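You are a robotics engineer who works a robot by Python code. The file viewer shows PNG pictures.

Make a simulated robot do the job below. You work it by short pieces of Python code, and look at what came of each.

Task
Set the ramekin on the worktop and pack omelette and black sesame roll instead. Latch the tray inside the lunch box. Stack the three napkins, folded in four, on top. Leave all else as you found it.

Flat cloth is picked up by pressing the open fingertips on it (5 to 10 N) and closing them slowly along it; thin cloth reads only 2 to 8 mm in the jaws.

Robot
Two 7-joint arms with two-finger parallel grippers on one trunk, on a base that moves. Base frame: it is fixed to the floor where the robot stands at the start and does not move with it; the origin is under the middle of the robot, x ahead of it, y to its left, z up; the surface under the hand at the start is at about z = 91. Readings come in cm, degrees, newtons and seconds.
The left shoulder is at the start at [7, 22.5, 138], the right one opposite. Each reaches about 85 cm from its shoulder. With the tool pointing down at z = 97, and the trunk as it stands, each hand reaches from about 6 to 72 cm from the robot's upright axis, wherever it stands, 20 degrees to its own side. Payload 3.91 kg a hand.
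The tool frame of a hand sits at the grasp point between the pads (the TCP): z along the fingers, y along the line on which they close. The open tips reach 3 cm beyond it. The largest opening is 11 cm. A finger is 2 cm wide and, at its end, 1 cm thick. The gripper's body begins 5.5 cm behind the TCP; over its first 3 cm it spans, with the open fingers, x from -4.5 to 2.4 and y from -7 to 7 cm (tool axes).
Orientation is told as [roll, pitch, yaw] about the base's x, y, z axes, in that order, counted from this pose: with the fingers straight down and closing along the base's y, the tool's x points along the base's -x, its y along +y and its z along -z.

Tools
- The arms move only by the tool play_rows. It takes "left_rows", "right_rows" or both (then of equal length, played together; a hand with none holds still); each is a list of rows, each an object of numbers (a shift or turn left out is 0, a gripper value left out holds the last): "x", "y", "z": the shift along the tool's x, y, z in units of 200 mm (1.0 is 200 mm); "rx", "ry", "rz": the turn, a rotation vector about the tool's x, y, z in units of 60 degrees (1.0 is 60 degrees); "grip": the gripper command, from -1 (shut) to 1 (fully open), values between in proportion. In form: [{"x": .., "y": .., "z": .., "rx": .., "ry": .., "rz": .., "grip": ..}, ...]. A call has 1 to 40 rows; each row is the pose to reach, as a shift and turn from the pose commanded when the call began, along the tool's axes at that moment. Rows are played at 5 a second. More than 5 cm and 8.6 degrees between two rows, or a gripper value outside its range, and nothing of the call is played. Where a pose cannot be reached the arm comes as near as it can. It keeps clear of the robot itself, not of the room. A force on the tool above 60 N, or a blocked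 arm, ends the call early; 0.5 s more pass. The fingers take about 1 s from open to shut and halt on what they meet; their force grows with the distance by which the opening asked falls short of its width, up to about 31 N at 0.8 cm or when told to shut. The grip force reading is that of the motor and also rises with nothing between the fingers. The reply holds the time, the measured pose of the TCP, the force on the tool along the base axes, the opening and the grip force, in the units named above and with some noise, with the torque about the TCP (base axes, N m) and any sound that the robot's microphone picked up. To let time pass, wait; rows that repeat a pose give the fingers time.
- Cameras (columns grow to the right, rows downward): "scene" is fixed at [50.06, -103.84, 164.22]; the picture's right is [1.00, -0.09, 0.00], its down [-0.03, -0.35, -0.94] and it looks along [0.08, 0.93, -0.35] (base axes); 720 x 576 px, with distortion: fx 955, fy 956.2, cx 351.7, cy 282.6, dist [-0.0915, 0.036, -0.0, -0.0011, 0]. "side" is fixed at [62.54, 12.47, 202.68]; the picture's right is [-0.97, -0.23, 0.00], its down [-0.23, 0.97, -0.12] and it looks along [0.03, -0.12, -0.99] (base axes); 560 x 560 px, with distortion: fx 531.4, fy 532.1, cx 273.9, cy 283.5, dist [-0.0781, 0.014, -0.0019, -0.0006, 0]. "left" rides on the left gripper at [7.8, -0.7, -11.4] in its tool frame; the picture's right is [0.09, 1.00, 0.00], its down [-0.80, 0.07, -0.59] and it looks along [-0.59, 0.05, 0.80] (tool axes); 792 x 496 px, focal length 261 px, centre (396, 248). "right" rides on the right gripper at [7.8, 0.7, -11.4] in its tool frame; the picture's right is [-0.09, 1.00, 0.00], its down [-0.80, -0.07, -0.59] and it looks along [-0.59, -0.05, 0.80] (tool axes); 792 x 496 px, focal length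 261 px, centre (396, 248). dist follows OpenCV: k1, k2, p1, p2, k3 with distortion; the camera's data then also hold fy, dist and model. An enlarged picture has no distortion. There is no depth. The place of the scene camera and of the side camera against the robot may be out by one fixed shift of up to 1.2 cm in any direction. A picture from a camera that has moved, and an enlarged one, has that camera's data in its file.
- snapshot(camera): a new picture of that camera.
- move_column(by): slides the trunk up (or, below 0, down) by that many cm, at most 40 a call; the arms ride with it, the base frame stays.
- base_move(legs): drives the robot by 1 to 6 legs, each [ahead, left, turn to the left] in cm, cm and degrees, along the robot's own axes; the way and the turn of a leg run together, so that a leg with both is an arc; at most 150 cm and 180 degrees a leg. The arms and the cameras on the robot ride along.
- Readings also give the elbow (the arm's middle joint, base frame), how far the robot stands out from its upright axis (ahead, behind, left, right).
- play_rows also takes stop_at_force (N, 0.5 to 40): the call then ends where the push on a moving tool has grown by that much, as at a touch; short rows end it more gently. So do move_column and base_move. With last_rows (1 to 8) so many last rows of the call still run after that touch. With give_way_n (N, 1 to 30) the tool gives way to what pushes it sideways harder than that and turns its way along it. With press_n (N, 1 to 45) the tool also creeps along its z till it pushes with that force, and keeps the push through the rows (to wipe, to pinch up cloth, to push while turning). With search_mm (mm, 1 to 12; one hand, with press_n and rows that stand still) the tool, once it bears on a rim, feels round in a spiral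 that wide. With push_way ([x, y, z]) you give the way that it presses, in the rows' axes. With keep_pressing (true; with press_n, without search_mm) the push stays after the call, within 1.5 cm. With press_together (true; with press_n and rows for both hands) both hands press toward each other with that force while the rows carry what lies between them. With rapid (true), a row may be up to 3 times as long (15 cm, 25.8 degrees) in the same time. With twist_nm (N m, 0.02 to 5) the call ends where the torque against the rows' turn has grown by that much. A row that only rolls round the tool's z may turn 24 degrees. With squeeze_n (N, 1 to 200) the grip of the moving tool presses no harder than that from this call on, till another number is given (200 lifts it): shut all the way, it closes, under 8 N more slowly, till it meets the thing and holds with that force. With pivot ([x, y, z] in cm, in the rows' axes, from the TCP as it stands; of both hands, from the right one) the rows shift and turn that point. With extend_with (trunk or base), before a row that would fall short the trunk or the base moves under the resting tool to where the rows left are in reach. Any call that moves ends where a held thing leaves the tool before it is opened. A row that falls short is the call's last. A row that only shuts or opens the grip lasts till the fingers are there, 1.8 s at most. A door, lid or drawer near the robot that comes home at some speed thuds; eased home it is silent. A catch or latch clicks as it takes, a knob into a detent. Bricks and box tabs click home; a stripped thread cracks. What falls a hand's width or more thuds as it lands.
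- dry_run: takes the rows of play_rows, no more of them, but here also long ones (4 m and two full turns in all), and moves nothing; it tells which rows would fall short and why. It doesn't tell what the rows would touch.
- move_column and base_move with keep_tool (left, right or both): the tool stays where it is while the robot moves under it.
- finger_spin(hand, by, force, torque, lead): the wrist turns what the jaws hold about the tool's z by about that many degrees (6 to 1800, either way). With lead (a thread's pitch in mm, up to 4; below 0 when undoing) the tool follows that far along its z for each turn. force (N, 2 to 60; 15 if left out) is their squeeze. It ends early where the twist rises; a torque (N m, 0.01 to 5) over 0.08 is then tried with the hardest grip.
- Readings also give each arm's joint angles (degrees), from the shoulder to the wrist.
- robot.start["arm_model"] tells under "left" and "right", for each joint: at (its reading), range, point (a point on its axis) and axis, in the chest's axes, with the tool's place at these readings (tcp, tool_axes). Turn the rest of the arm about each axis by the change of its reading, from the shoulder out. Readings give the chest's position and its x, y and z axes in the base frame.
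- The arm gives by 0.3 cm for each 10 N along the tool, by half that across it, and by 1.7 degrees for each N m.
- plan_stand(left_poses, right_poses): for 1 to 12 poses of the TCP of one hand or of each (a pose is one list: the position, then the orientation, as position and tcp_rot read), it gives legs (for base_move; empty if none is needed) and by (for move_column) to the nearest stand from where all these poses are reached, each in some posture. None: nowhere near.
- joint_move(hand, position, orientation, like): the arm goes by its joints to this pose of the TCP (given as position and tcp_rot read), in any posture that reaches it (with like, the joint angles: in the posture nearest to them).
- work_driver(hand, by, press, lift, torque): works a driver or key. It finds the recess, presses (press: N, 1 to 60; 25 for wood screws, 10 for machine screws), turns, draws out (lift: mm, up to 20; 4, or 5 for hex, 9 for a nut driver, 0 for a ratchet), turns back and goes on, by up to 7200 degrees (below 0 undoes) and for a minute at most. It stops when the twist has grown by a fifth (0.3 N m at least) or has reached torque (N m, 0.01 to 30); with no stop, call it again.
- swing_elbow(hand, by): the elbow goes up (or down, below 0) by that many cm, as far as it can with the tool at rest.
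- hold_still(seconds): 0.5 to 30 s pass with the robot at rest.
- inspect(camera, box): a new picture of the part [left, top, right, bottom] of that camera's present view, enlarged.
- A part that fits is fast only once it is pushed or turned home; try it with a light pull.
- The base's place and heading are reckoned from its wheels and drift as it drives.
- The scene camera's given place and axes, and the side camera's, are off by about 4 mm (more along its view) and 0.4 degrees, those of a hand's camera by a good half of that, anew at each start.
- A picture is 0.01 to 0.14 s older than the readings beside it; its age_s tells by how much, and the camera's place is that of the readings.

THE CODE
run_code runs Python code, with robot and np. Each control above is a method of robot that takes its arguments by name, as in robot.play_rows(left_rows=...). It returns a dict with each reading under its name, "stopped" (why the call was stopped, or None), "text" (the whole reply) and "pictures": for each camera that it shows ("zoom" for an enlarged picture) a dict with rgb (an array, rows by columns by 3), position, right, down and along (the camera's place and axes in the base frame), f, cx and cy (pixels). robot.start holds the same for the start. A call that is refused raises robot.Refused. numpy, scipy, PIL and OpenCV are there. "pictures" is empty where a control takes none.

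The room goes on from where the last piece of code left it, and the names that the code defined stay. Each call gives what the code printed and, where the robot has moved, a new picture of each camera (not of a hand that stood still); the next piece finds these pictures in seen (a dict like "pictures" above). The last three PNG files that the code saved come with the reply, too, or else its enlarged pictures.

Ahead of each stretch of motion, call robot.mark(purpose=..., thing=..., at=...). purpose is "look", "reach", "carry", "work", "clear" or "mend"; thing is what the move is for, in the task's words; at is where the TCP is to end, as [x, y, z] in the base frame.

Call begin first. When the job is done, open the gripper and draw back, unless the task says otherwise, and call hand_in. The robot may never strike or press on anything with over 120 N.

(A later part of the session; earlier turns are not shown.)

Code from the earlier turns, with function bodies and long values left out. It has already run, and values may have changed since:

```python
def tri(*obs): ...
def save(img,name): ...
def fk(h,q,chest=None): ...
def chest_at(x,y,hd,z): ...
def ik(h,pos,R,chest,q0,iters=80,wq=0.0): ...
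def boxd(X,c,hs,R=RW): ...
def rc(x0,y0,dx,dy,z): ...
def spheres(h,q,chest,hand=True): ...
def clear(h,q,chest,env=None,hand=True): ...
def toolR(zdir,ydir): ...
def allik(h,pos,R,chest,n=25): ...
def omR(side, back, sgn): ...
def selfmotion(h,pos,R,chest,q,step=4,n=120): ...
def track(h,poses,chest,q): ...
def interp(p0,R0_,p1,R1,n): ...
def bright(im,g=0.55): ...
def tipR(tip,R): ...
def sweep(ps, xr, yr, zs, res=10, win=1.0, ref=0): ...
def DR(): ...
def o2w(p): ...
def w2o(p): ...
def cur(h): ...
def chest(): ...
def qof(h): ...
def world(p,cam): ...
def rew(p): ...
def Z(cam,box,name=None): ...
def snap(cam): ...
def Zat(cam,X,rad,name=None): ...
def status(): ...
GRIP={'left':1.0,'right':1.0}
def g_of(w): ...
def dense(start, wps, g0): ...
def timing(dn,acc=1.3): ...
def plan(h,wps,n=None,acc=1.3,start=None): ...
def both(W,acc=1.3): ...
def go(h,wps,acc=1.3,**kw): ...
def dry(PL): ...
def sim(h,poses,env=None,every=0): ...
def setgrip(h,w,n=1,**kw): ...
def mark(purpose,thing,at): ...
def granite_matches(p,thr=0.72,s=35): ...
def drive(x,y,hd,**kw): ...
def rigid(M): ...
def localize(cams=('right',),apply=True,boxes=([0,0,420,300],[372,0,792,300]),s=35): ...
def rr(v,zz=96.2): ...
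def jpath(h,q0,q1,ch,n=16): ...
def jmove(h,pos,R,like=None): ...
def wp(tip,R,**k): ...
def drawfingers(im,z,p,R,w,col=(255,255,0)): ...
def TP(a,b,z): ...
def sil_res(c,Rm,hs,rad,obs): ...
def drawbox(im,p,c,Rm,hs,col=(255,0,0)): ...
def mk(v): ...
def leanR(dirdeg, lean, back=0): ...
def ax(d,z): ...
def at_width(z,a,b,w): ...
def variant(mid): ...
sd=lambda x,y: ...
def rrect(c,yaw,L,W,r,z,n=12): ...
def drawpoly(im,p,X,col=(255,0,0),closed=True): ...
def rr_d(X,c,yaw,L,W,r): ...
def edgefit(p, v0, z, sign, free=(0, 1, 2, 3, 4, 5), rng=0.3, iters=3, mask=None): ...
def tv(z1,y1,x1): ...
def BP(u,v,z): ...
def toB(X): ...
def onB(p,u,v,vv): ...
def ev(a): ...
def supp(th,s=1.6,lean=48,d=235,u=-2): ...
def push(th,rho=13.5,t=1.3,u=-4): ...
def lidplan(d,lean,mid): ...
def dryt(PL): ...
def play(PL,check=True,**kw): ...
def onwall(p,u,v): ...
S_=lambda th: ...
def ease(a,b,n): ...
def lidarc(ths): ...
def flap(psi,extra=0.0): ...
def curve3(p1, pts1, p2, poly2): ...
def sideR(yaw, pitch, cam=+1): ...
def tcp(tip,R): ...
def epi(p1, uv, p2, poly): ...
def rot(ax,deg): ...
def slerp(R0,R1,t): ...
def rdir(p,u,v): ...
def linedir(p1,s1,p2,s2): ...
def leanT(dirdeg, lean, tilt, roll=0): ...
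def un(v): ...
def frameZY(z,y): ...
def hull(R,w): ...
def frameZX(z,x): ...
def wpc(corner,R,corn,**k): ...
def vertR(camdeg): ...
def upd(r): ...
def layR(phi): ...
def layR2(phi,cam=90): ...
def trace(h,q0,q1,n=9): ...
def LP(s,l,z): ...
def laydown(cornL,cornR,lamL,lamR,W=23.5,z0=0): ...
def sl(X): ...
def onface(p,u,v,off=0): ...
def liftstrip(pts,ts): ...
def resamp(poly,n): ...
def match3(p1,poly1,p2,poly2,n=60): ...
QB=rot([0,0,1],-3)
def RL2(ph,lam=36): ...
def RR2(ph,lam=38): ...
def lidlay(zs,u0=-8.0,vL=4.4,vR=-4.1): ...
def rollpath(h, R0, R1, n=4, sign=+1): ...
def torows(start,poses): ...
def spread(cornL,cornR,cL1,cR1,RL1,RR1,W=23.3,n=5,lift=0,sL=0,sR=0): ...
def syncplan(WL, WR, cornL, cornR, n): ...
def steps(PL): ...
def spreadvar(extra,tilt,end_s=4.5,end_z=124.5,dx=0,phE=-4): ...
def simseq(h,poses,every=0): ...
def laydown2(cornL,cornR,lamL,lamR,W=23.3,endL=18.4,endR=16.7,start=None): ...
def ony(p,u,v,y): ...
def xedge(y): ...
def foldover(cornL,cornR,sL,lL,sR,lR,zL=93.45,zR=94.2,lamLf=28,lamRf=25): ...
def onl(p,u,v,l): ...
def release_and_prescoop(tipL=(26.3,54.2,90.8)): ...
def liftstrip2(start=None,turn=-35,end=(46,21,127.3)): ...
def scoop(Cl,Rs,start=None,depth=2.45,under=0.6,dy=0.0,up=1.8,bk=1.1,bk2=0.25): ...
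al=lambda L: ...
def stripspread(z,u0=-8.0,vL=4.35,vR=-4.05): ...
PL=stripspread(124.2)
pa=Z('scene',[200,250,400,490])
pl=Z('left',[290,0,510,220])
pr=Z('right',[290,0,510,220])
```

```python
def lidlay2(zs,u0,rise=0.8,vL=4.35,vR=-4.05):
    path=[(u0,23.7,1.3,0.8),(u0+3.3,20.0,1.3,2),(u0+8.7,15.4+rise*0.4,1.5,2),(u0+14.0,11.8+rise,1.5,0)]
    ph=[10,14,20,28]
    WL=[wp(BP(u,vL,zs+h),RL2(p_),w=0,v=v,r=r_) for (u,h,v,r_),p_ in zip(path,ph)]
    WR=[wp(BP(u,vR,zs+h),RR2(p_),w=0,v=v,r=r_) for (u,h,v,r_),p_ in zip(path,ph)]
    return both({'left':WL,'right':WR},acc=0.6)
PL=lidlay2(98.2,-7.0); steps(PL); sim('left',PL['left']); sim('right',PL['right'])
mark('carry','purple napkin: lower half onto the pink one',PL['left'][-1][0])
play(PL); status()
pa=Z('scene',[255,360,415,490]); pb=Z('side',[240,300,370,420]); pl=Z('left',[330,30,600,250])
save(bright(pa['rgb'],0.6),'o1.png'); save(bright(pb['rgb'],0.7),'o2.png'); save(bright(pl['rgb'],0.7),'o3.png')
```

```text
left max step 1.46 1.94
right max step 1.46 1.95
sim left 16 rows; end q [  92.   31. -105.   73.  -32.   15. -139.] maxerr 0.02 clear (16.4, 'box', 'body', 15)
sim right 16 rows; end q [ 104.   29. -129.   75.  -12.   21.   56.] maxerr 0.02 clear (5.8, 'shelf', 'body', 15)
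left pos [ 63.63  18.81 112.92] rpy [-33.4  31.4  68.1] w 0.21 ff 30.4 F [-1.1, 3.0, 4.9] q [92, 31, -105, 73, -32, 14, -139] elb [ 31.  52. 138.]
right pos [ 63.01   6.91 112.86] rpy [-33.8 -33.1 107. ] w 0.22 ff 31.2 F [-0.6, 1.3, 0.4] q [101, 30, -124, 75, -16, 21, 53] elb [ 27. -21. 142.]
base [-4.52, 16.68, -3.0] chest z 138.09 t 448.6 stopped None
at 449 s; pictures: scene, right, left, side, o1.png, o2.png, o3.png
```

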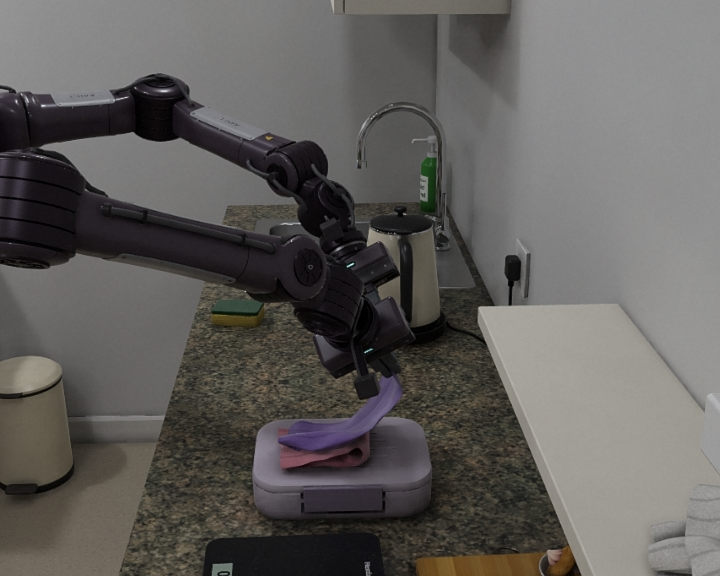

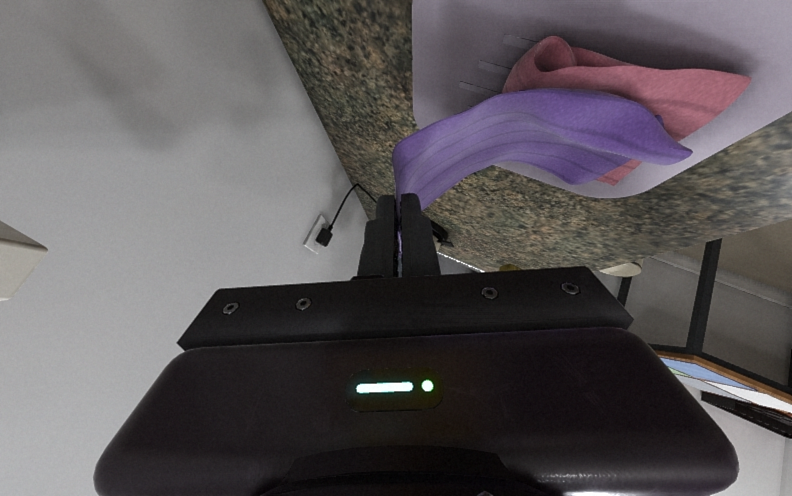

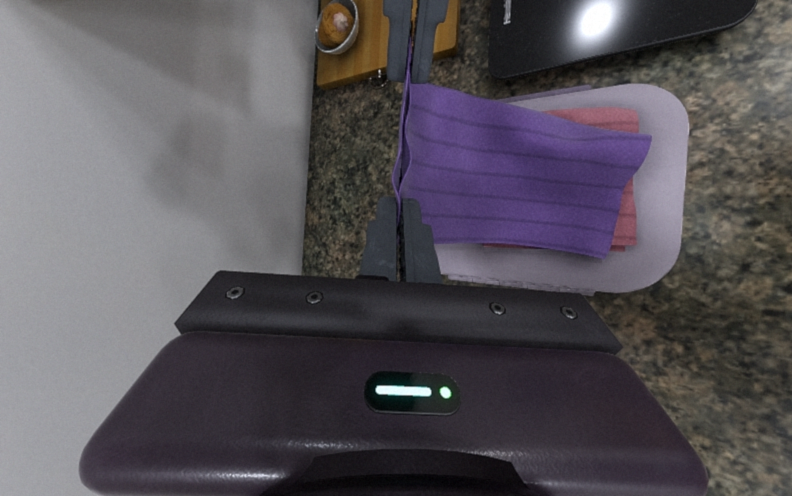

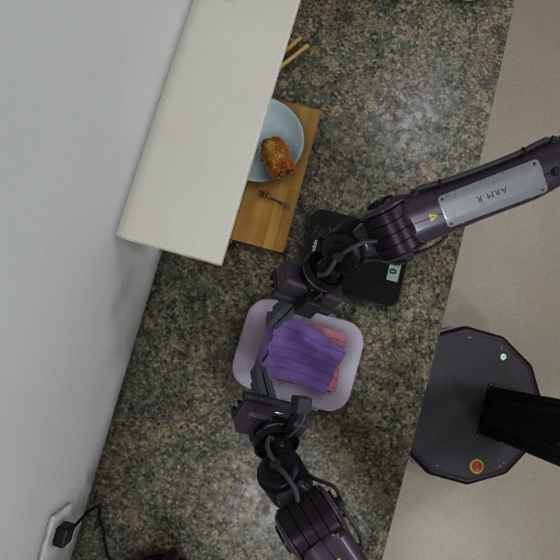

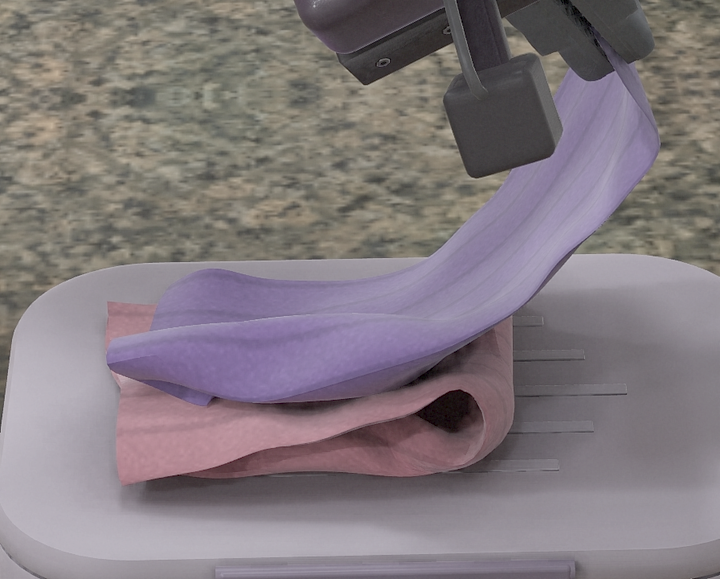

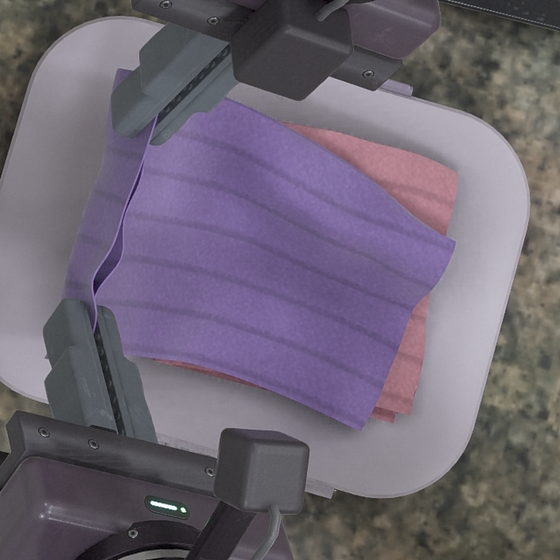

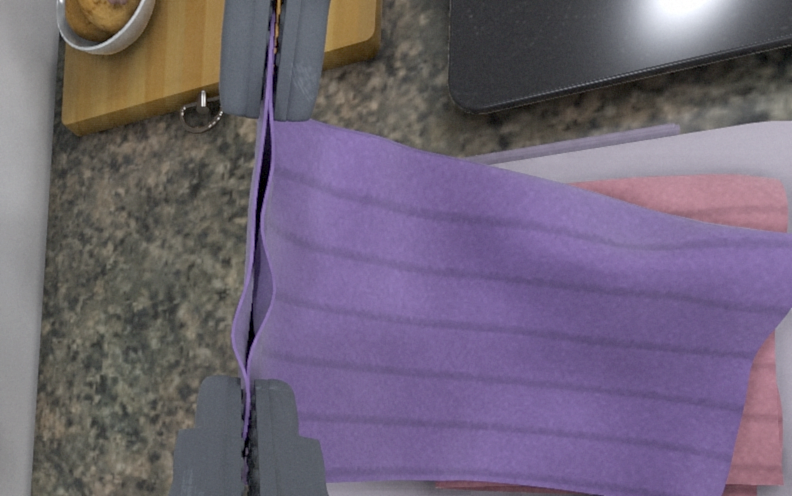

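```python
pa2=Z('scene',[270,410,350,475]); pr=Z('right',[560,50,760,210]); pb2=Z('side',[300,320,360,400])
save(bright(pa2['rgb'],0.55),'o1.png'); save(bright(pr['rgb'],0.6),'o2.png'); save(bright(pb2['rgb'],0.7),'o3.png')
```

```text
at 449 s; pictures: o1.png, o2.png, o3.png
```

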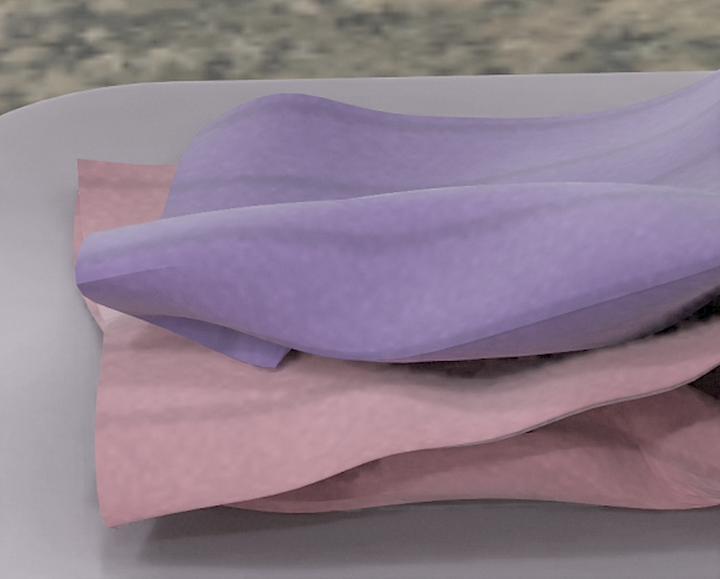

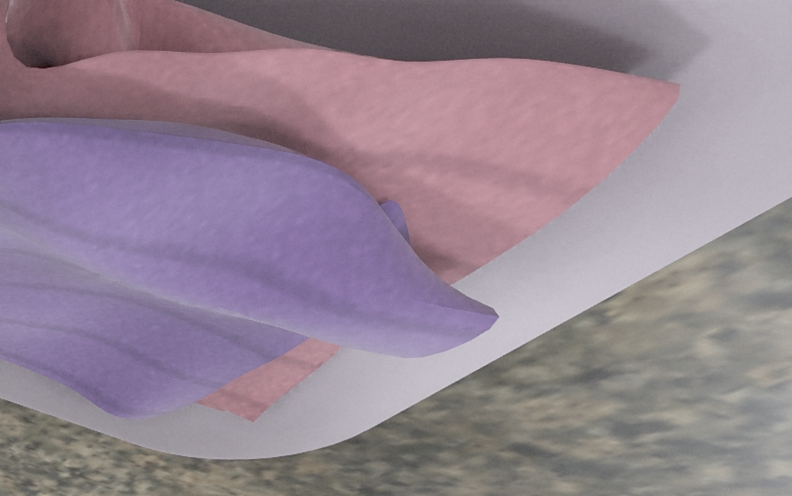

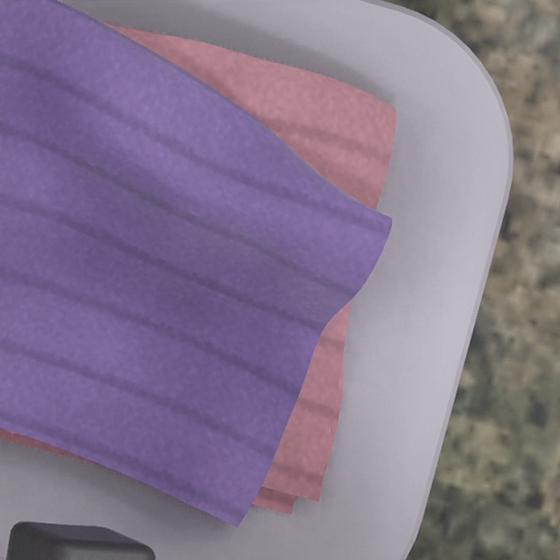

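```python
def strippath(path,dzL=0,vL=4.35,vR=-4.05,acc=0.6):
    WL=[wp(BP(u,vL,z+dzL*k),RL2(p_),w=0,v=v,r=r_) for (u,z,p_,k,v,r_) in path]
    WR=[wp(BP(u,vR,z),RR2(p_),w=0,v=v,r=r_) for (u,z,p_,k,v,r_) in path]
    return both({'left':WL,'right':WR},acc=acc)
PL=strippath([(1.5,115.6,20,0.3,1.8,2),(-4.2,120.6,14,0.7,1.8,2),(-9.0,123.6,10,1,1.5,0)],dzL=-0.5)
mark('mend','purple napkin: lift its tucked end free',PL['left'][-1][0])
play(PL); status()
pa=Z('scene',[240,380,400,490]); save(bright(pa['rgb'],0.6),'o1.png')
```

```text
left pos [ 48.38  19.75 125.53] rpy [-12.3  35.3  80. ] w 0.21 ff 30.8 F [1.5, 2.1, 0.7] q [106, 45, -94, 102, -57, 22, -116] elb [ 26.  58. 144.]
right pos [ 47.73   7.69 125.86] rpy [-13.  -37.4  94.8] w 0.22 ff 31.2 F [-0.4, -0.4, 1.0] q [125, 45, -121, 106, -36, 30, 72] elb [ 19. -27. 150.]
base [-4.52, 16.68, -3.0] chest z 138.09 t 452.1 stopped None
at 452 s; pictures: scene, right, left, side, o1.png
```

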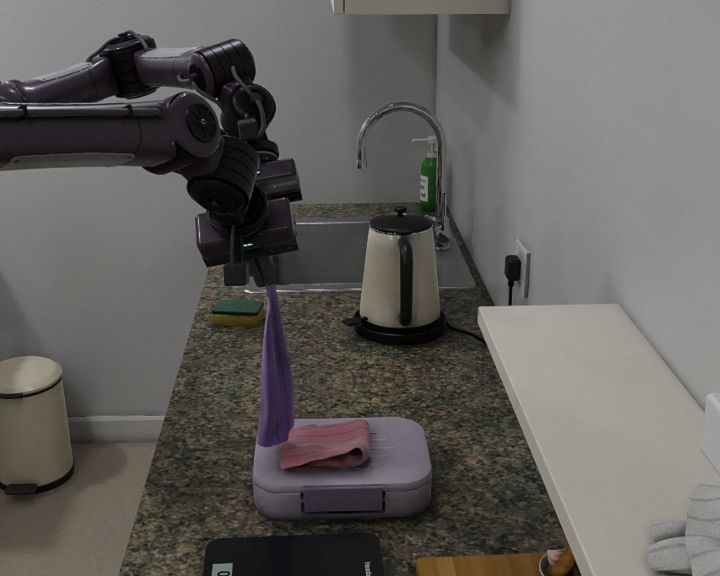

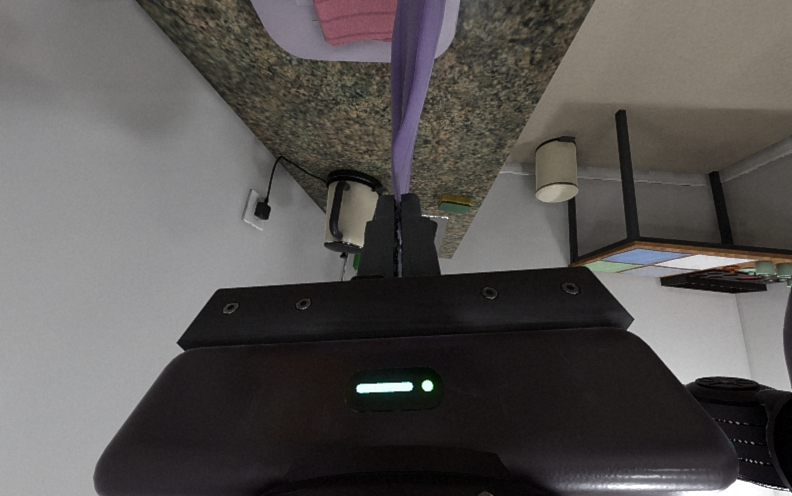

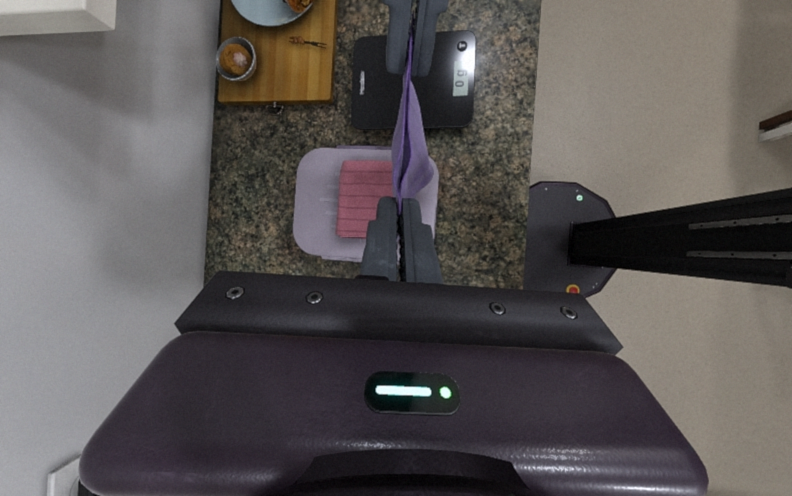

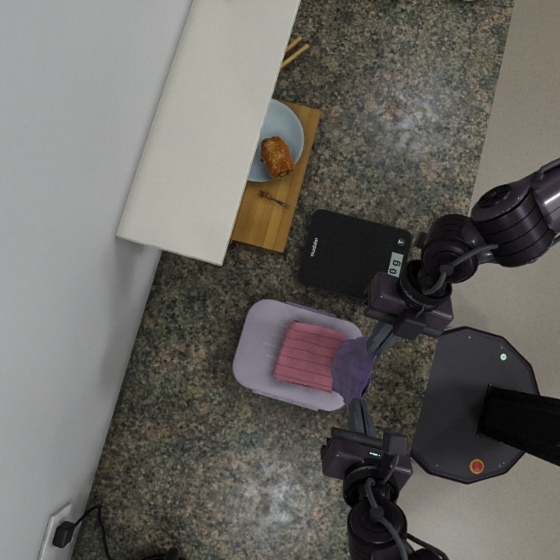

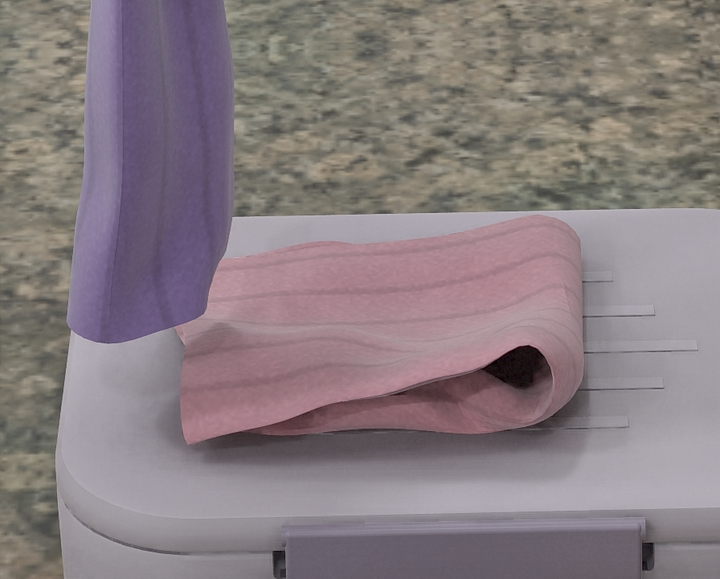

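```python
PL=strippath([(-7.7,121.5,10,1,1.0,0.8),(-3.7,119.8,14,0.8,1.3,2),(1.3,116.1,20,0.6,1.4,2),(6.4,111.0,28,0.5,1.4,0)],dzL=-0.6)
mark('carry','purple napkin: lower half onto the pink one',PL['left'][-1][0])
play(PL); status()
pa=Z('scene',[255,360,415,490]); pb=Z('side',[240,300,370,420]); pr=Z('right',[480,20,780,220]); pl=Z('left',[380,60,680,280])
save(bright(pa['rgb'],0.6),'o1.png'); save(bright(pb['rgb'],0.7),'o2.png'); save(bright(pr['rgb'],0.7),'o3.png')
```

```text
left pos [ 63.04  18.8  112.74] rpy [-33.3  31.5  68. ] w 0.21 ff 31.1 F [-1.3, 2.8, 2.4] q [91, 32, -104, 75, -33, 14, -139] elb [ 31.  52. 138.]
right pos [ 62.39   6.91 113.07] rpy [-33.8 -32.5 107.1] w 0.22 ff 30.7 F [0.8, -0.7, -0.5] q [103, 31, -125, 77, -16, 20, 53] elb [ 27. -21. 143.]
base [-4.52, 16.68, -3.0] chest z 137.97 t 456.5 stopped None
at 456 s; pictures: scene, right, left, side, o1.png, o2.png, o3.png
```

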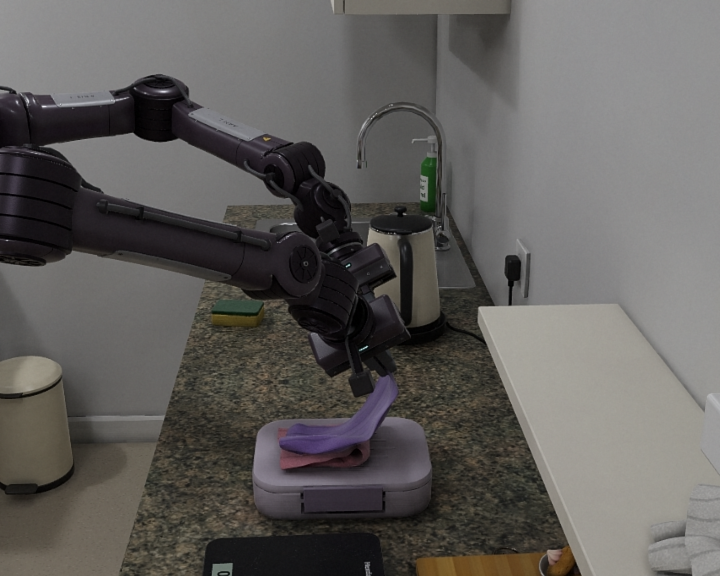

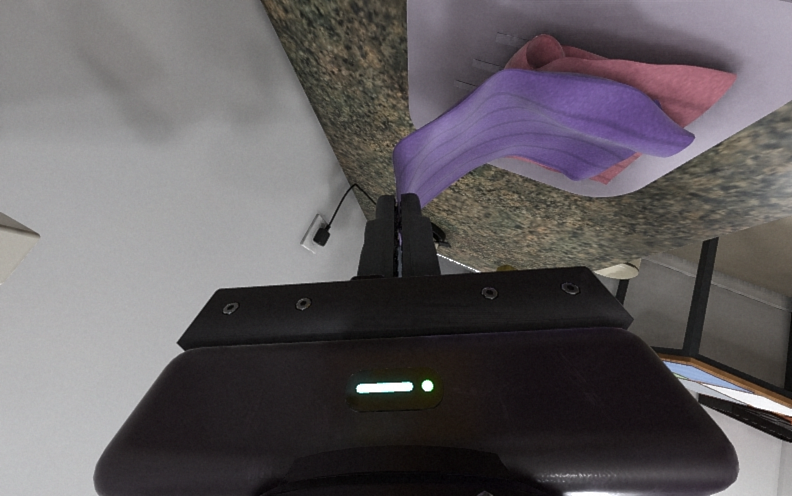

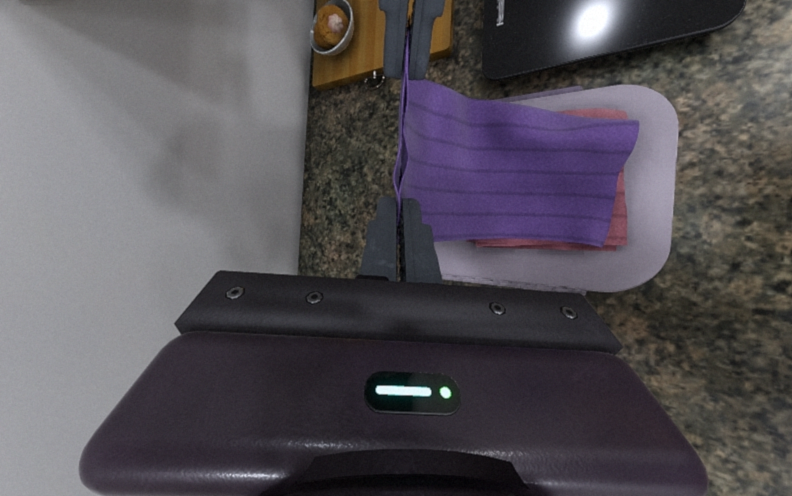

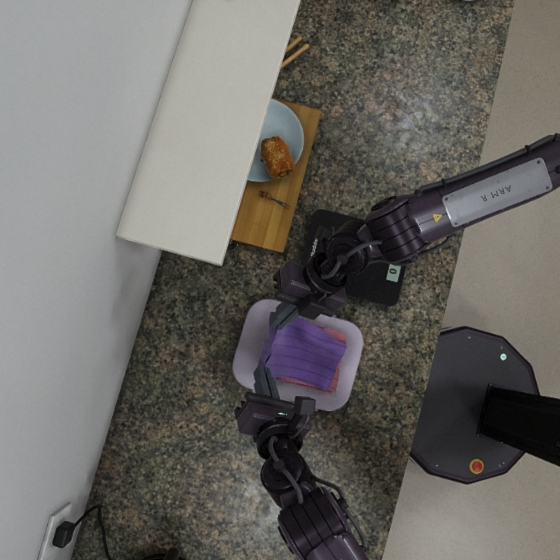

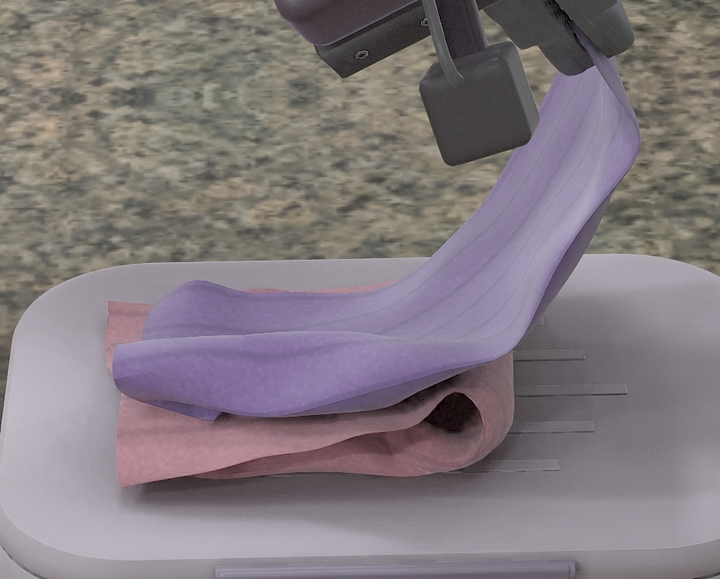

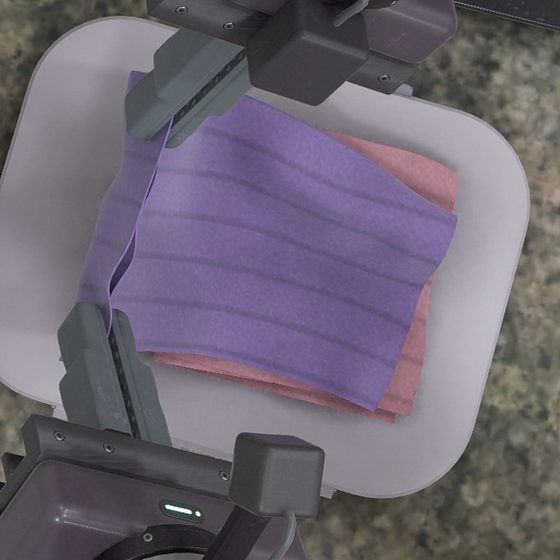

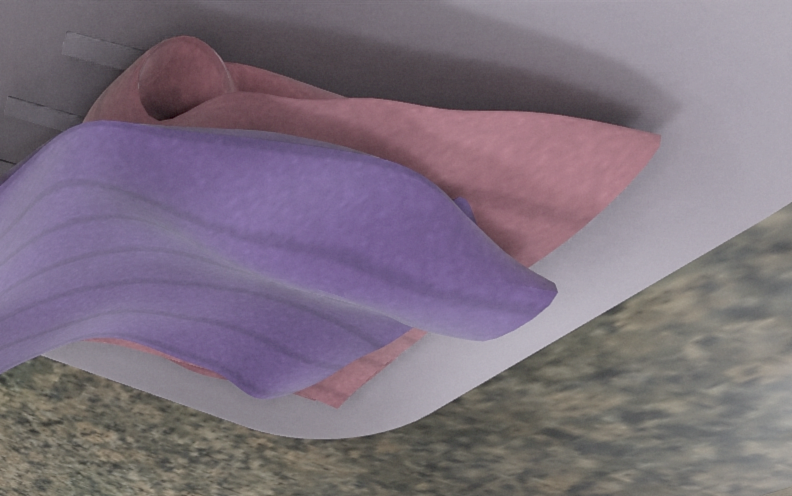

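```python
plf=snap('left')
X,e_=tri((pb,457,216),(pr,556,290),(pa,114,378)); print('right end',toB(X),e_)
X,e_=tri((pb,376,412),(plf,603,246),(pr,262,398)); print('left end',toB(X),e_)
X,e_=tri((pa,215,420),(pr,465,200)); print('tuck',toB(X),e_)
print('tube top',onB(pa,125,343,-3.2),onB(pa,330,332,-4),'loop',onB(pa,500,355,-5.5))
for h in ('left','right'):
    p,R=cur(h); print(h,toB(p+3*R[:,2]),toB(p+0.5*R[:,2]))
for R_ in (RL2(50,30),RR2(48,28)): print((QB.T@R_[:,2]).round(2),hull(R_,1.4))
```

```text
right end [-8.28 -4.31 99.76] [0.09 0.26 0.21]
left end [-6.99  5.31 97.41] [0.47 0.21 0.58]
tuck [-5.15 -5.62 99.19] [0.09 0.09]
tube top [ -7.97  -3.2  100.57] [ -1.71  -4.   101.27] loop [  3.38  -5.5  101.23]
left [  6.39   4.25 110.6 ] [  5.44   5.72 112.38]
right [  6.36  -4.06 110.97] [  5.44  -5.59 112.72]
[ 0.66 -0.5  -0.56] {'tip': array([-0.7,  0.9, -1.6]), 'fing': array([-2.9,  2.5, -0.3]), 'body': array([-8. ,  8.6, -2.1]), 'cam': array([-13.4,   1.6,   8.2])}
[ 0.66  0.47 -0.59] {'tip': array([-0.8, -0.8, -1.6]), 'fing': array([-3.2, -2.1, -0.2]), 'body': array([-9.7, -5.6, -0.9]), 'cam': array([ -8. , -15.4,   3.2])}
at 456 s; pictures: none, as the robot has not moved
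```

```python
def fold2(uL,vL,zL,uR,vR,zR):
    pL,RL=cur('left'); pR,RR=cur('right'); a=toB(pL+3*RL[:,2]); b=toB(pR+3*RR[:,2]); RLf=RL2(50,30); RRf=RR2(48,28)
    def arc(a,e_,R0,Rf):
        out=[]
        for fu,fz,t in ((0.42,0.09,0.3),(0.79,0.42,0.65),(1,1,1)):
            out.append(wp(BP(a[0]+(e_[0]-a[0])*fu,a[1]+(e_[1]-a[1])*t,a[2]+(e_[2]-a[2])*fz),slerp(R0,Rf,t),w=0,v=1.4,r=3))
        return out
    return both({'left':arc(a,(uL,vL,zL),RL,RLf),'right':arc(b,(uR,vR,zR),RR,RRf)},acc=0.5)
PL=fold2(-4.9,4.2,101.2,-5.8,-4.15,102.8); steps(PL); sim('left',PL['left']); sim('right',PL['right'])
mark('work','purple napkin: second fold',PL['left'][-1][0])
play(PL); status()
pa=Z('scene',[255,380,405,490]); pb=Z('side',[250,300,380,420]); pl=Z('left',[250,30,550,250]); pr=Z('right',[250,60,550,280])
save(bright(pa['rgb'],0.6),'o1.png'); save(bright(pb['rgb'],0.7),'o2.png'); save(bright(pr['rgb'],0.7),'o3.png')
```

```text
left max step 1.36 1.97
right max step 1.34 1.92
sim left 14 rows; end q [  77.   45. -116.  105.    2.  -26. -161.] maxerr 0.01 clear (4.3, 'box', 'body', 13)
sim right 14 rows; end q [  96.   40. -135.  110.    4.  -29.   34.] maxerr 0.01 clear (6.7, 'box', 'body', 13)
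left pos [ 50.9   19.17 102.97] rpy [-54.   19.   62.8] w 0.21 ff 30.9 F [1.4, 0.3, 4.6] q [78, 45, -116, 105, 3, -25, -161] elb [ 26.  58. 132.]
right pos [ 49.36   8.03 104.58] rpy [-51.6 -18.8 108.5] w 0.22 ff 30.5 F [2.9, 2.6, 0.6] q [87, 45, -124, 110, 0, -28, 27] elb [ 23. -27. 136.]
base [-4.52, 16.68, -3.0] chest z 137.99 t 459.7 stopped None
at 460 s; pictures: scene, right, left, side, o1.png, o2.png, o3.png
```

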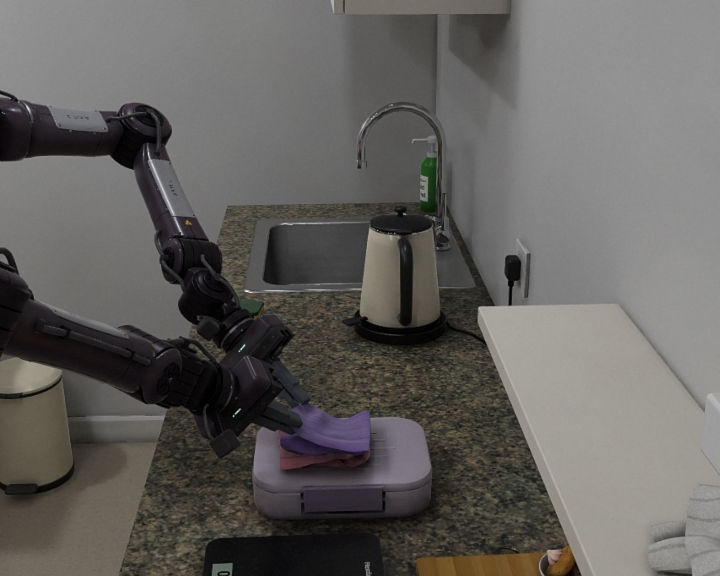

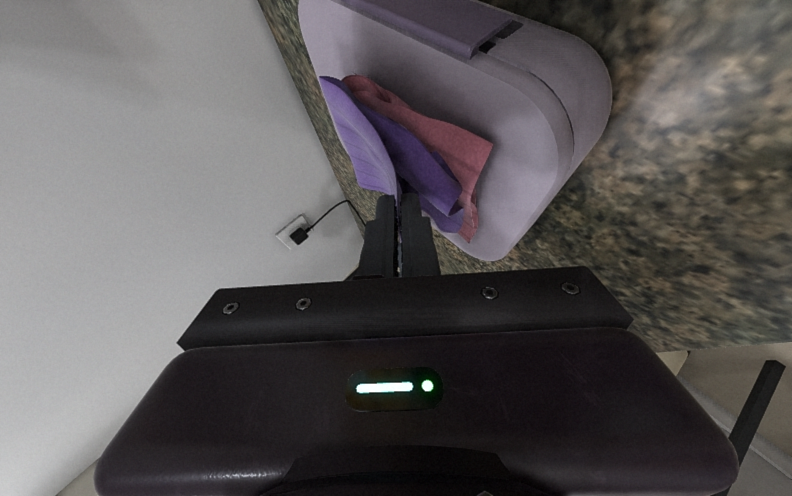

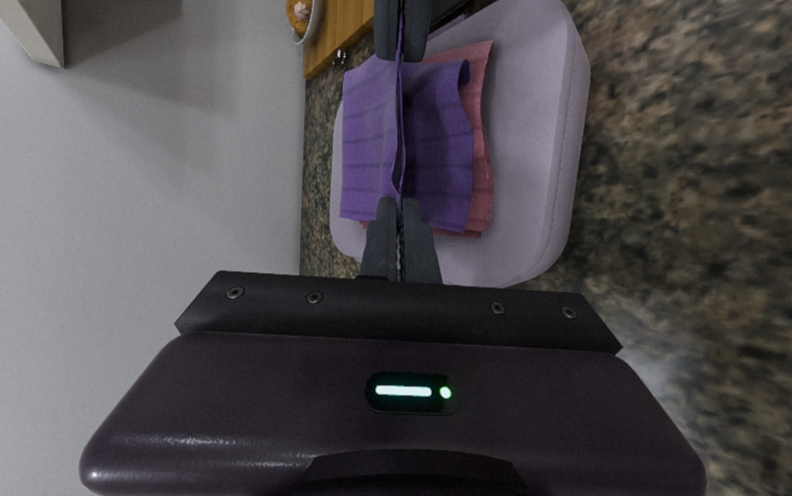

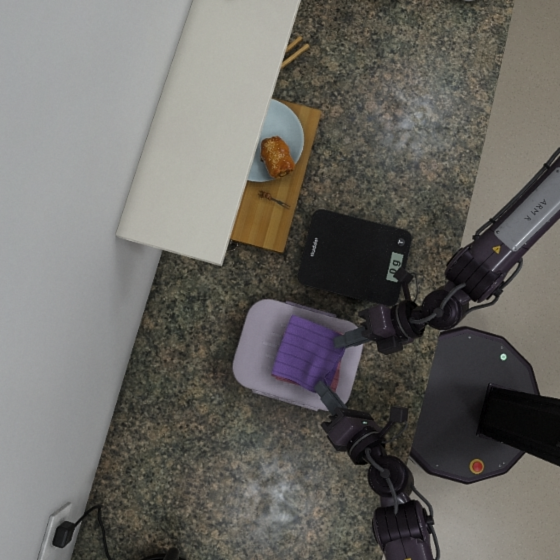

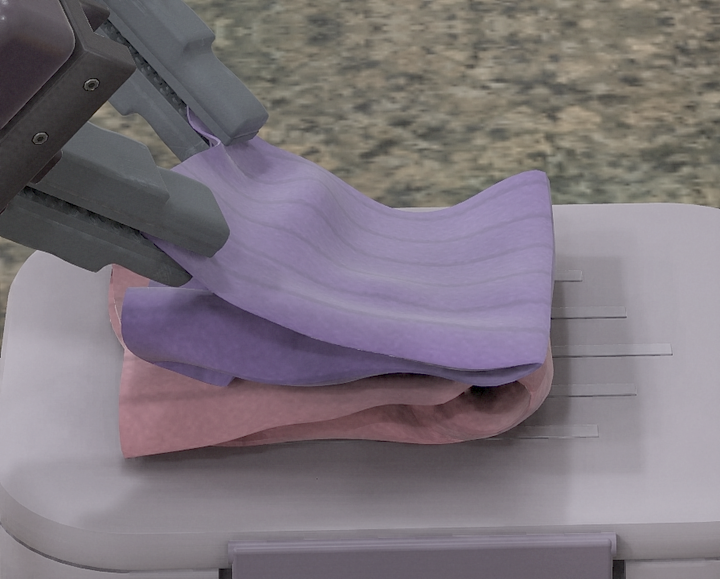

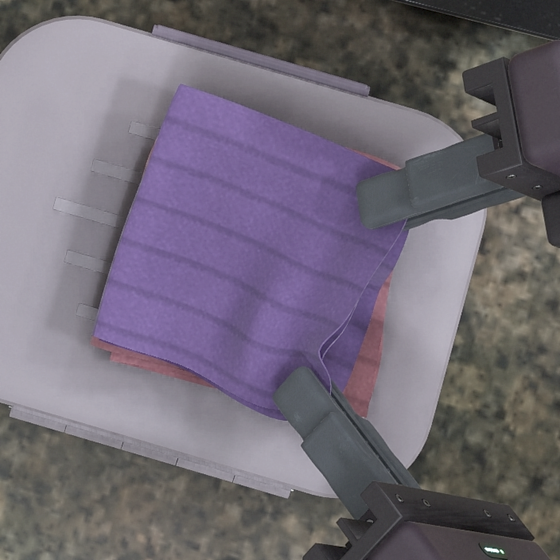

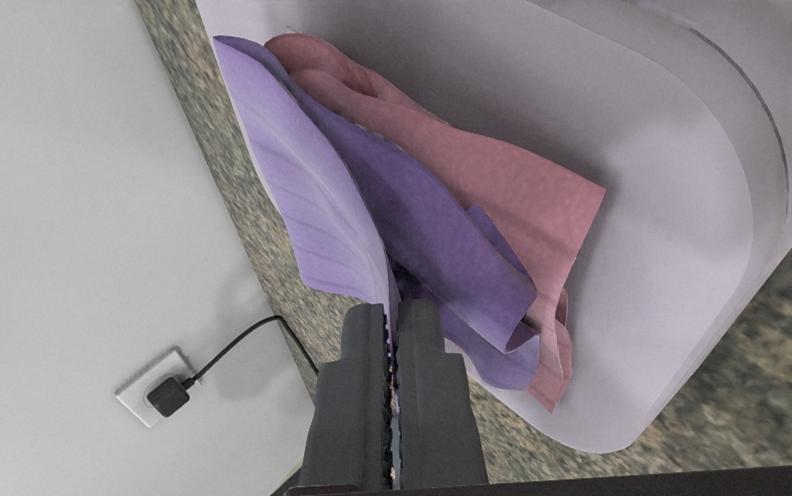

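```python
pL,RL=cur('left'); pR,RR=cur('right')
op=lambda p,R:[(p,R,g_of(1.4))]*3
GRIP['left']=GRIP['right']=g_of(1.4)
RLw=frameZX([0.3,-0.94,0.12],[0,0,-1]); Rs_,ro=rollpath('left',RL,RLw,5,-1); print(ro)
ta=pL+3*RL[:,2]-RL[:,2]*4.5; tb_=np.array([41,27,120.])
WL=[dict(p=pL-RL[:,2]*4.5,R=RL,w=1.6,v=1.6,r=1.5)]+[wp(ta+(tb_-ta)*t,R_,w=2.6,a=8.2,r=6) for t,R_ in zip((.5,.75,.9,.97,1),Rs_)]
RRp=sideR(-22,22,-1)
WR=[dict(p=pR-RR[:,2]*4.5,R=RR,w=1.6,v=1.6,r=1.5),wp([50,-3,117],slerp(RR,RRp,0.35),w=2.2,v=3,r=6),wp([62,-22,131],RRp,w=2.6,v=3)]
a=plan('left',WL,acc=0.8); b=plan('right',WR,acc=0.8); n=max(len(a),len(b)); print(len(a),len(b))
a=a+[a[-1]]*(n-len(a)); b=b+[b[-1]]*(n-len(b)); GRIP['left']=GRIP['right']=-1
PL={'left':op(pL,RL)+a,'right':op(pR,RR)+b}; steps(PL); sim('left',PL['left'],every=6); sim('right',PL['right']); print(dryt(PL))
```

```text
-238.87259217312663
36 19
left max step 1.68 8.06
right max step 2.86 3.68
0 [ 50.9  19.2 103. ] [  78.   45. -116.  105.    2.  -25. -161.] 0.0 (4.3, 'box', 'body')
6 [ 47.6  22.  106.3] [  81.   55. -116.  116.    1.  -25. -158.] 0.0 (9.6, 'box', 'body')
12 [ 43.7  25.5 113.2] [  80.   74. -111.  128.   -1.  -12. -118.] 0.0 (18.4, 'box', 'box')
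18 [ 41.6  27.6 116.9] [  79.   84. -108.  131.    2.    3.  -74.] 0.0 (21.8, 'box', 'body')
24 [ 40.5  28.9 118.8] [  77.   88. -109.  129.    8.   17.  -28.] 0.0 (20.9, 'top', 'body')
30 [ 40.1  29.5 119.5] [  74.   86. -110.  124.   17.   29.   21.] 0.0 (20.7, 'top', 'cam')
36 [ 40.1  29.8 119.6] [  69.   82. -110.  118.   27.   39.   65.] 0.0 (16.8, 'top', 'cam')
sim left 39 rows; end q [  69.   81. -110.  117.   28.   39.   69.] maxerr 0.01 clear (4.3, 'box', 'body', 0)
sim right 39 rows; end q [ 118.   62. -112.  105.  -50.  -44.   47.] maxerr 0.01 clear (6.7, 'box', 'body', 0)
every row is in reach
at 460 s; pictures: scene, side
```

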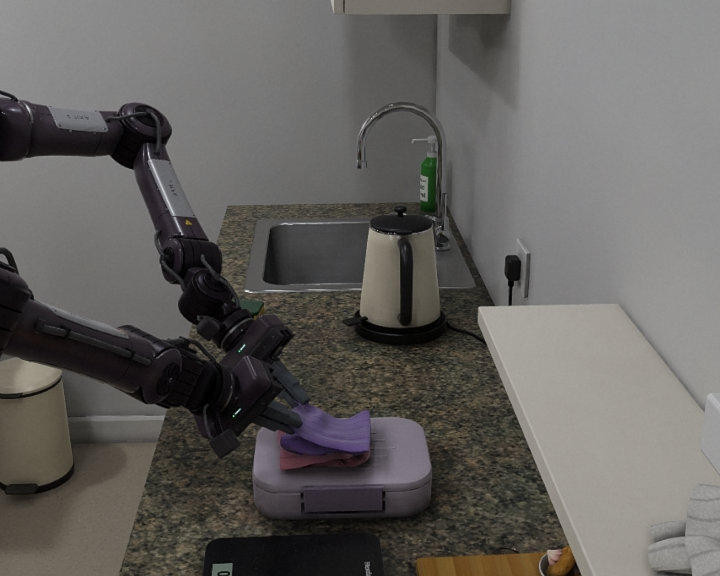

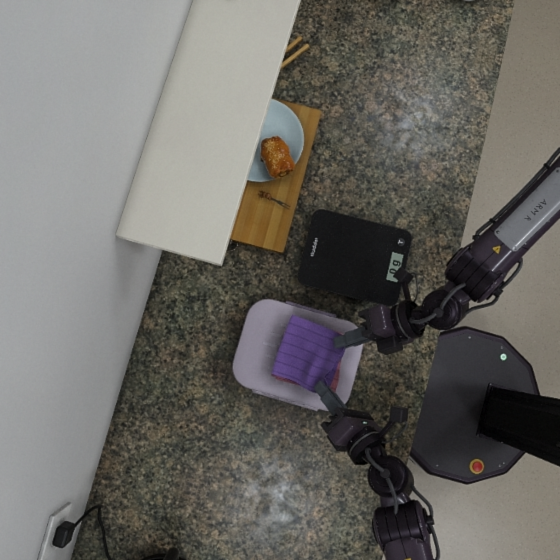

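```python
def letgo(d=5.0):
    out={}
    for h in ('left','right'):
        p,R=cur(h); GRIP[h]=g_of(1.4)
        out[h]=[(p,R,g_of(1.4))]*3+plan(h,[dict(p=p-R[:,2]*d+[0,0,0.3],R=R,w=1.5,v=1.6)],n=5,acc=0.8); GRIP[h]=-1
    return out
PL0=letgo(); mark('clear','purple napkin',PL0['left'][-1][0]); play(PL0); status()
pa=Z('scene',[262,390,392,490]); pb=Z('side',[255,300,365,410])
save(bright(pa['rgb'],0.6),'o1.png'); save(bright(pb['rgb'],0.7),'o2.png')
```

```text
left pos [ 47.72  21.86 106.  ] rpy [-53.7  18.6  63.4] w 1.41 ff 0.1 F [2.4, 2.4, 1.0] q [81, 54, -117, 116, 0, -28, -163] elb [ 23.  61. 134.]
right pos [ 45.97   5.77 107.87] rpy [-51.5 -18.9 108.5] w 1.41 ff 0.1 F [0.7, -2.2, 0.7] q [91, 55, -124, 120, -3, -29, 25] elb [ 19. -31. 137.]
base [-4.52, 16.68, -3.0] chest z 137.99 t 462.4 stopped None
at 462 s; pictures: scene, right, left, side, o1.png, o2.png
```

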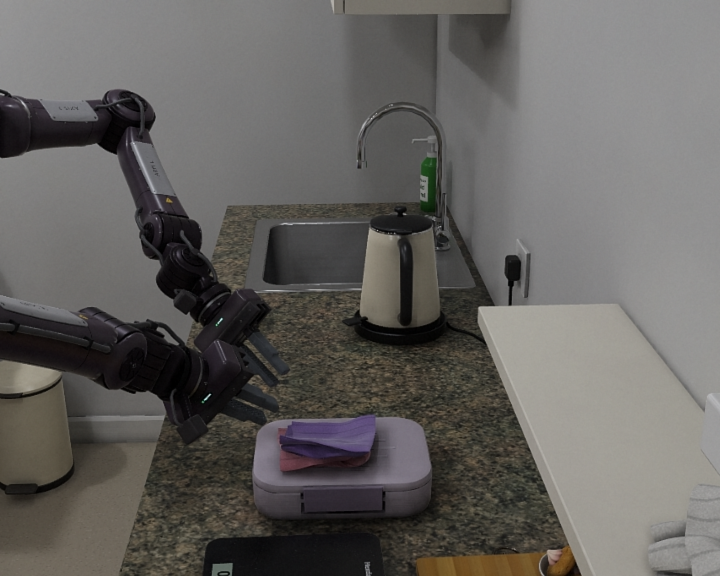

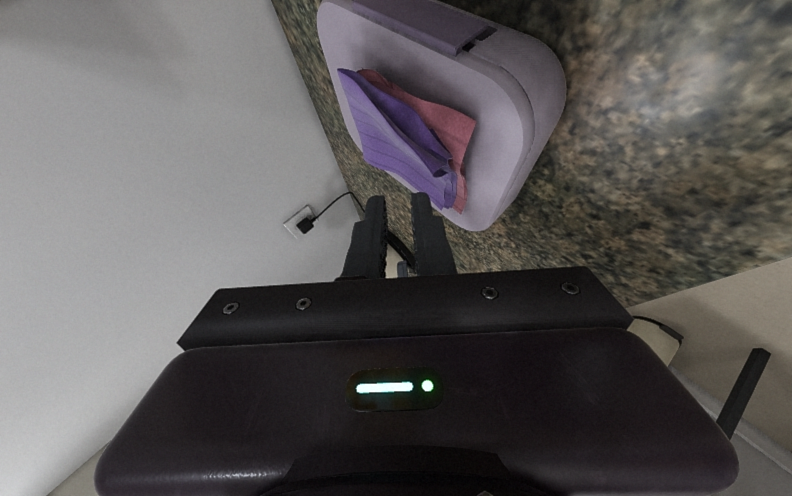

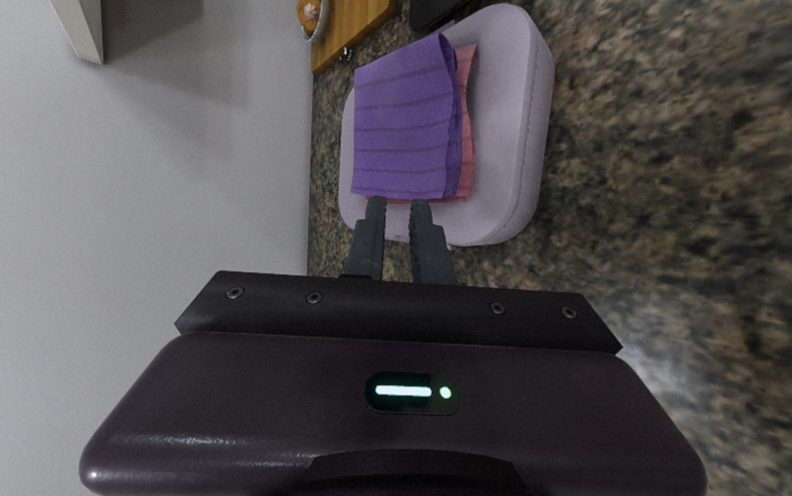

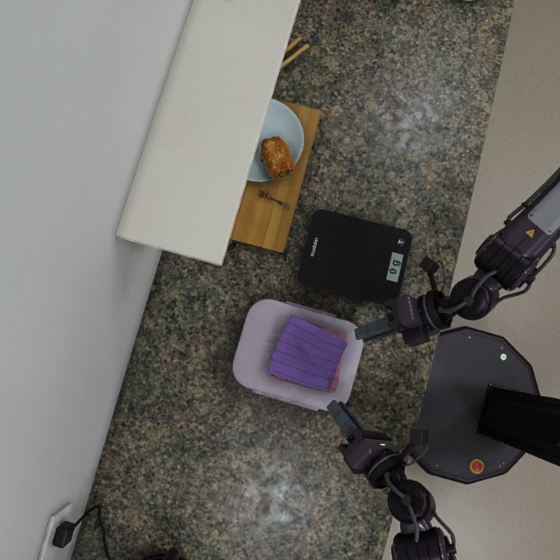

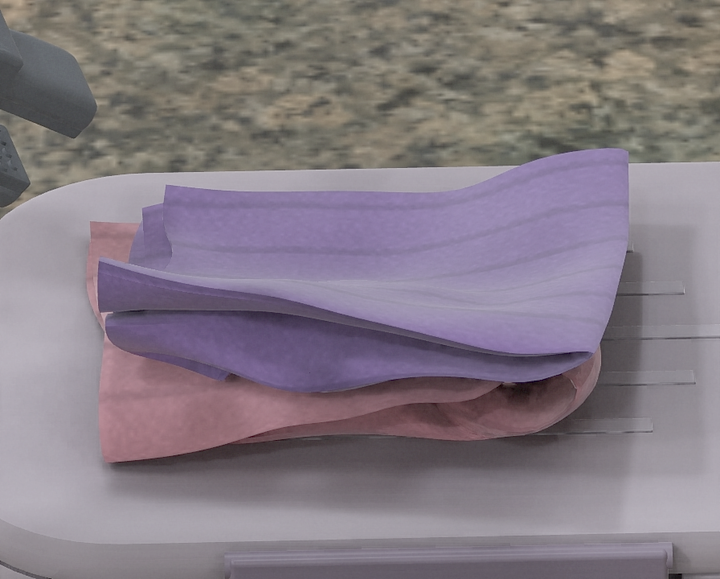

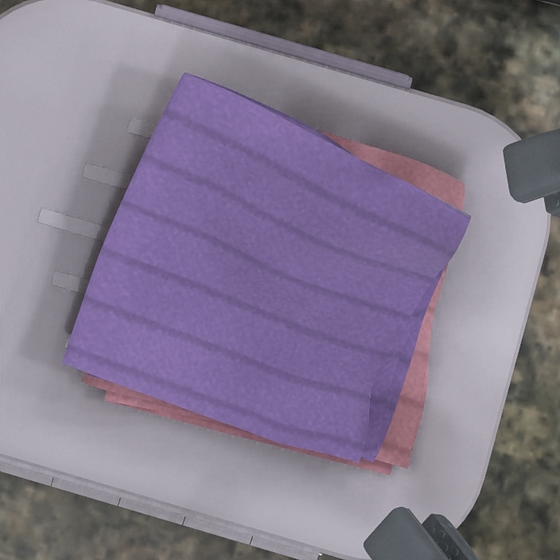

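```python
print('before',toB(tri((pa,99,262),(pb,470,215))[0]),toB(tri((pa,165,186),(pb,362,461))[0]),toB(tri((pa,628,150),(pb,64,363))[0]),toB(tri((pa,592,353),(pb,185,73))[0]))
Rp=RR2(28,12); hl=hull(Rp,1.0); print(hl)
zt=98.1-hl['tip'][2]
W=[wp(BP(-6.2,-3.6,105.0),Rp,w=1.2,v=1.6,r=1.5),wp(BP(-5.8,-3.4,zt),Rp,w=1.2,v=1.2)]
a=plan('right',W,acc=0.6); a+=[a[-1]]*2; sim('right',a)
mark('work','purple napkin: pat its raised corner flat',a[-1][0])
play({'right':a}); status()
pa=Z('scene',[262,390,392,490]); save(bright(pa['rgb'],0.6),'o1.png')
```

```text
before [ -8.16  -4.77 101.78] [-7.06  5.34 98.26] [ 5.04  4.95 99.28] [  3.64  -6.98 100.32]
{'tip': array([-1.3, -0.9, -0.9]), 'fing': array([-3.1, -1.4,  1.5]), 'body': array([-10.1,  -3.6,   3.6]), 'cam': array([ -8.2, -12.7,   9.1])}
sim right 12 rows; end q [  90.   28. -115.   97.  -42.  -23.   60.] maxerr 0.02 clear (6.9, 'box', 'body', 9)
left pos [ 47.69  21.9  106.  ] rpy [-53.8  18.6  63.4] w 1.41 ff 0.1 F [-0.5, 3.0, 3.2] q [81, 54, -117, 116, 1, -28, -163] elb [ 23.  61. 134.]
right pos [ 50.1    9.49 101.57] rpy [-28.6 -10.4  92.7] w 1.12 ff 0.1 F [0.1, -0.2, -0.2] q [90, 28, -116, 97, -41, -24, 60] elb [ 28. -20. 137.]
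base [-4.52, 16.68, -3.0] chest z 138.18 t 464.9 stopped None
at 465 s; pictures: scene, right, side, o1.png
```

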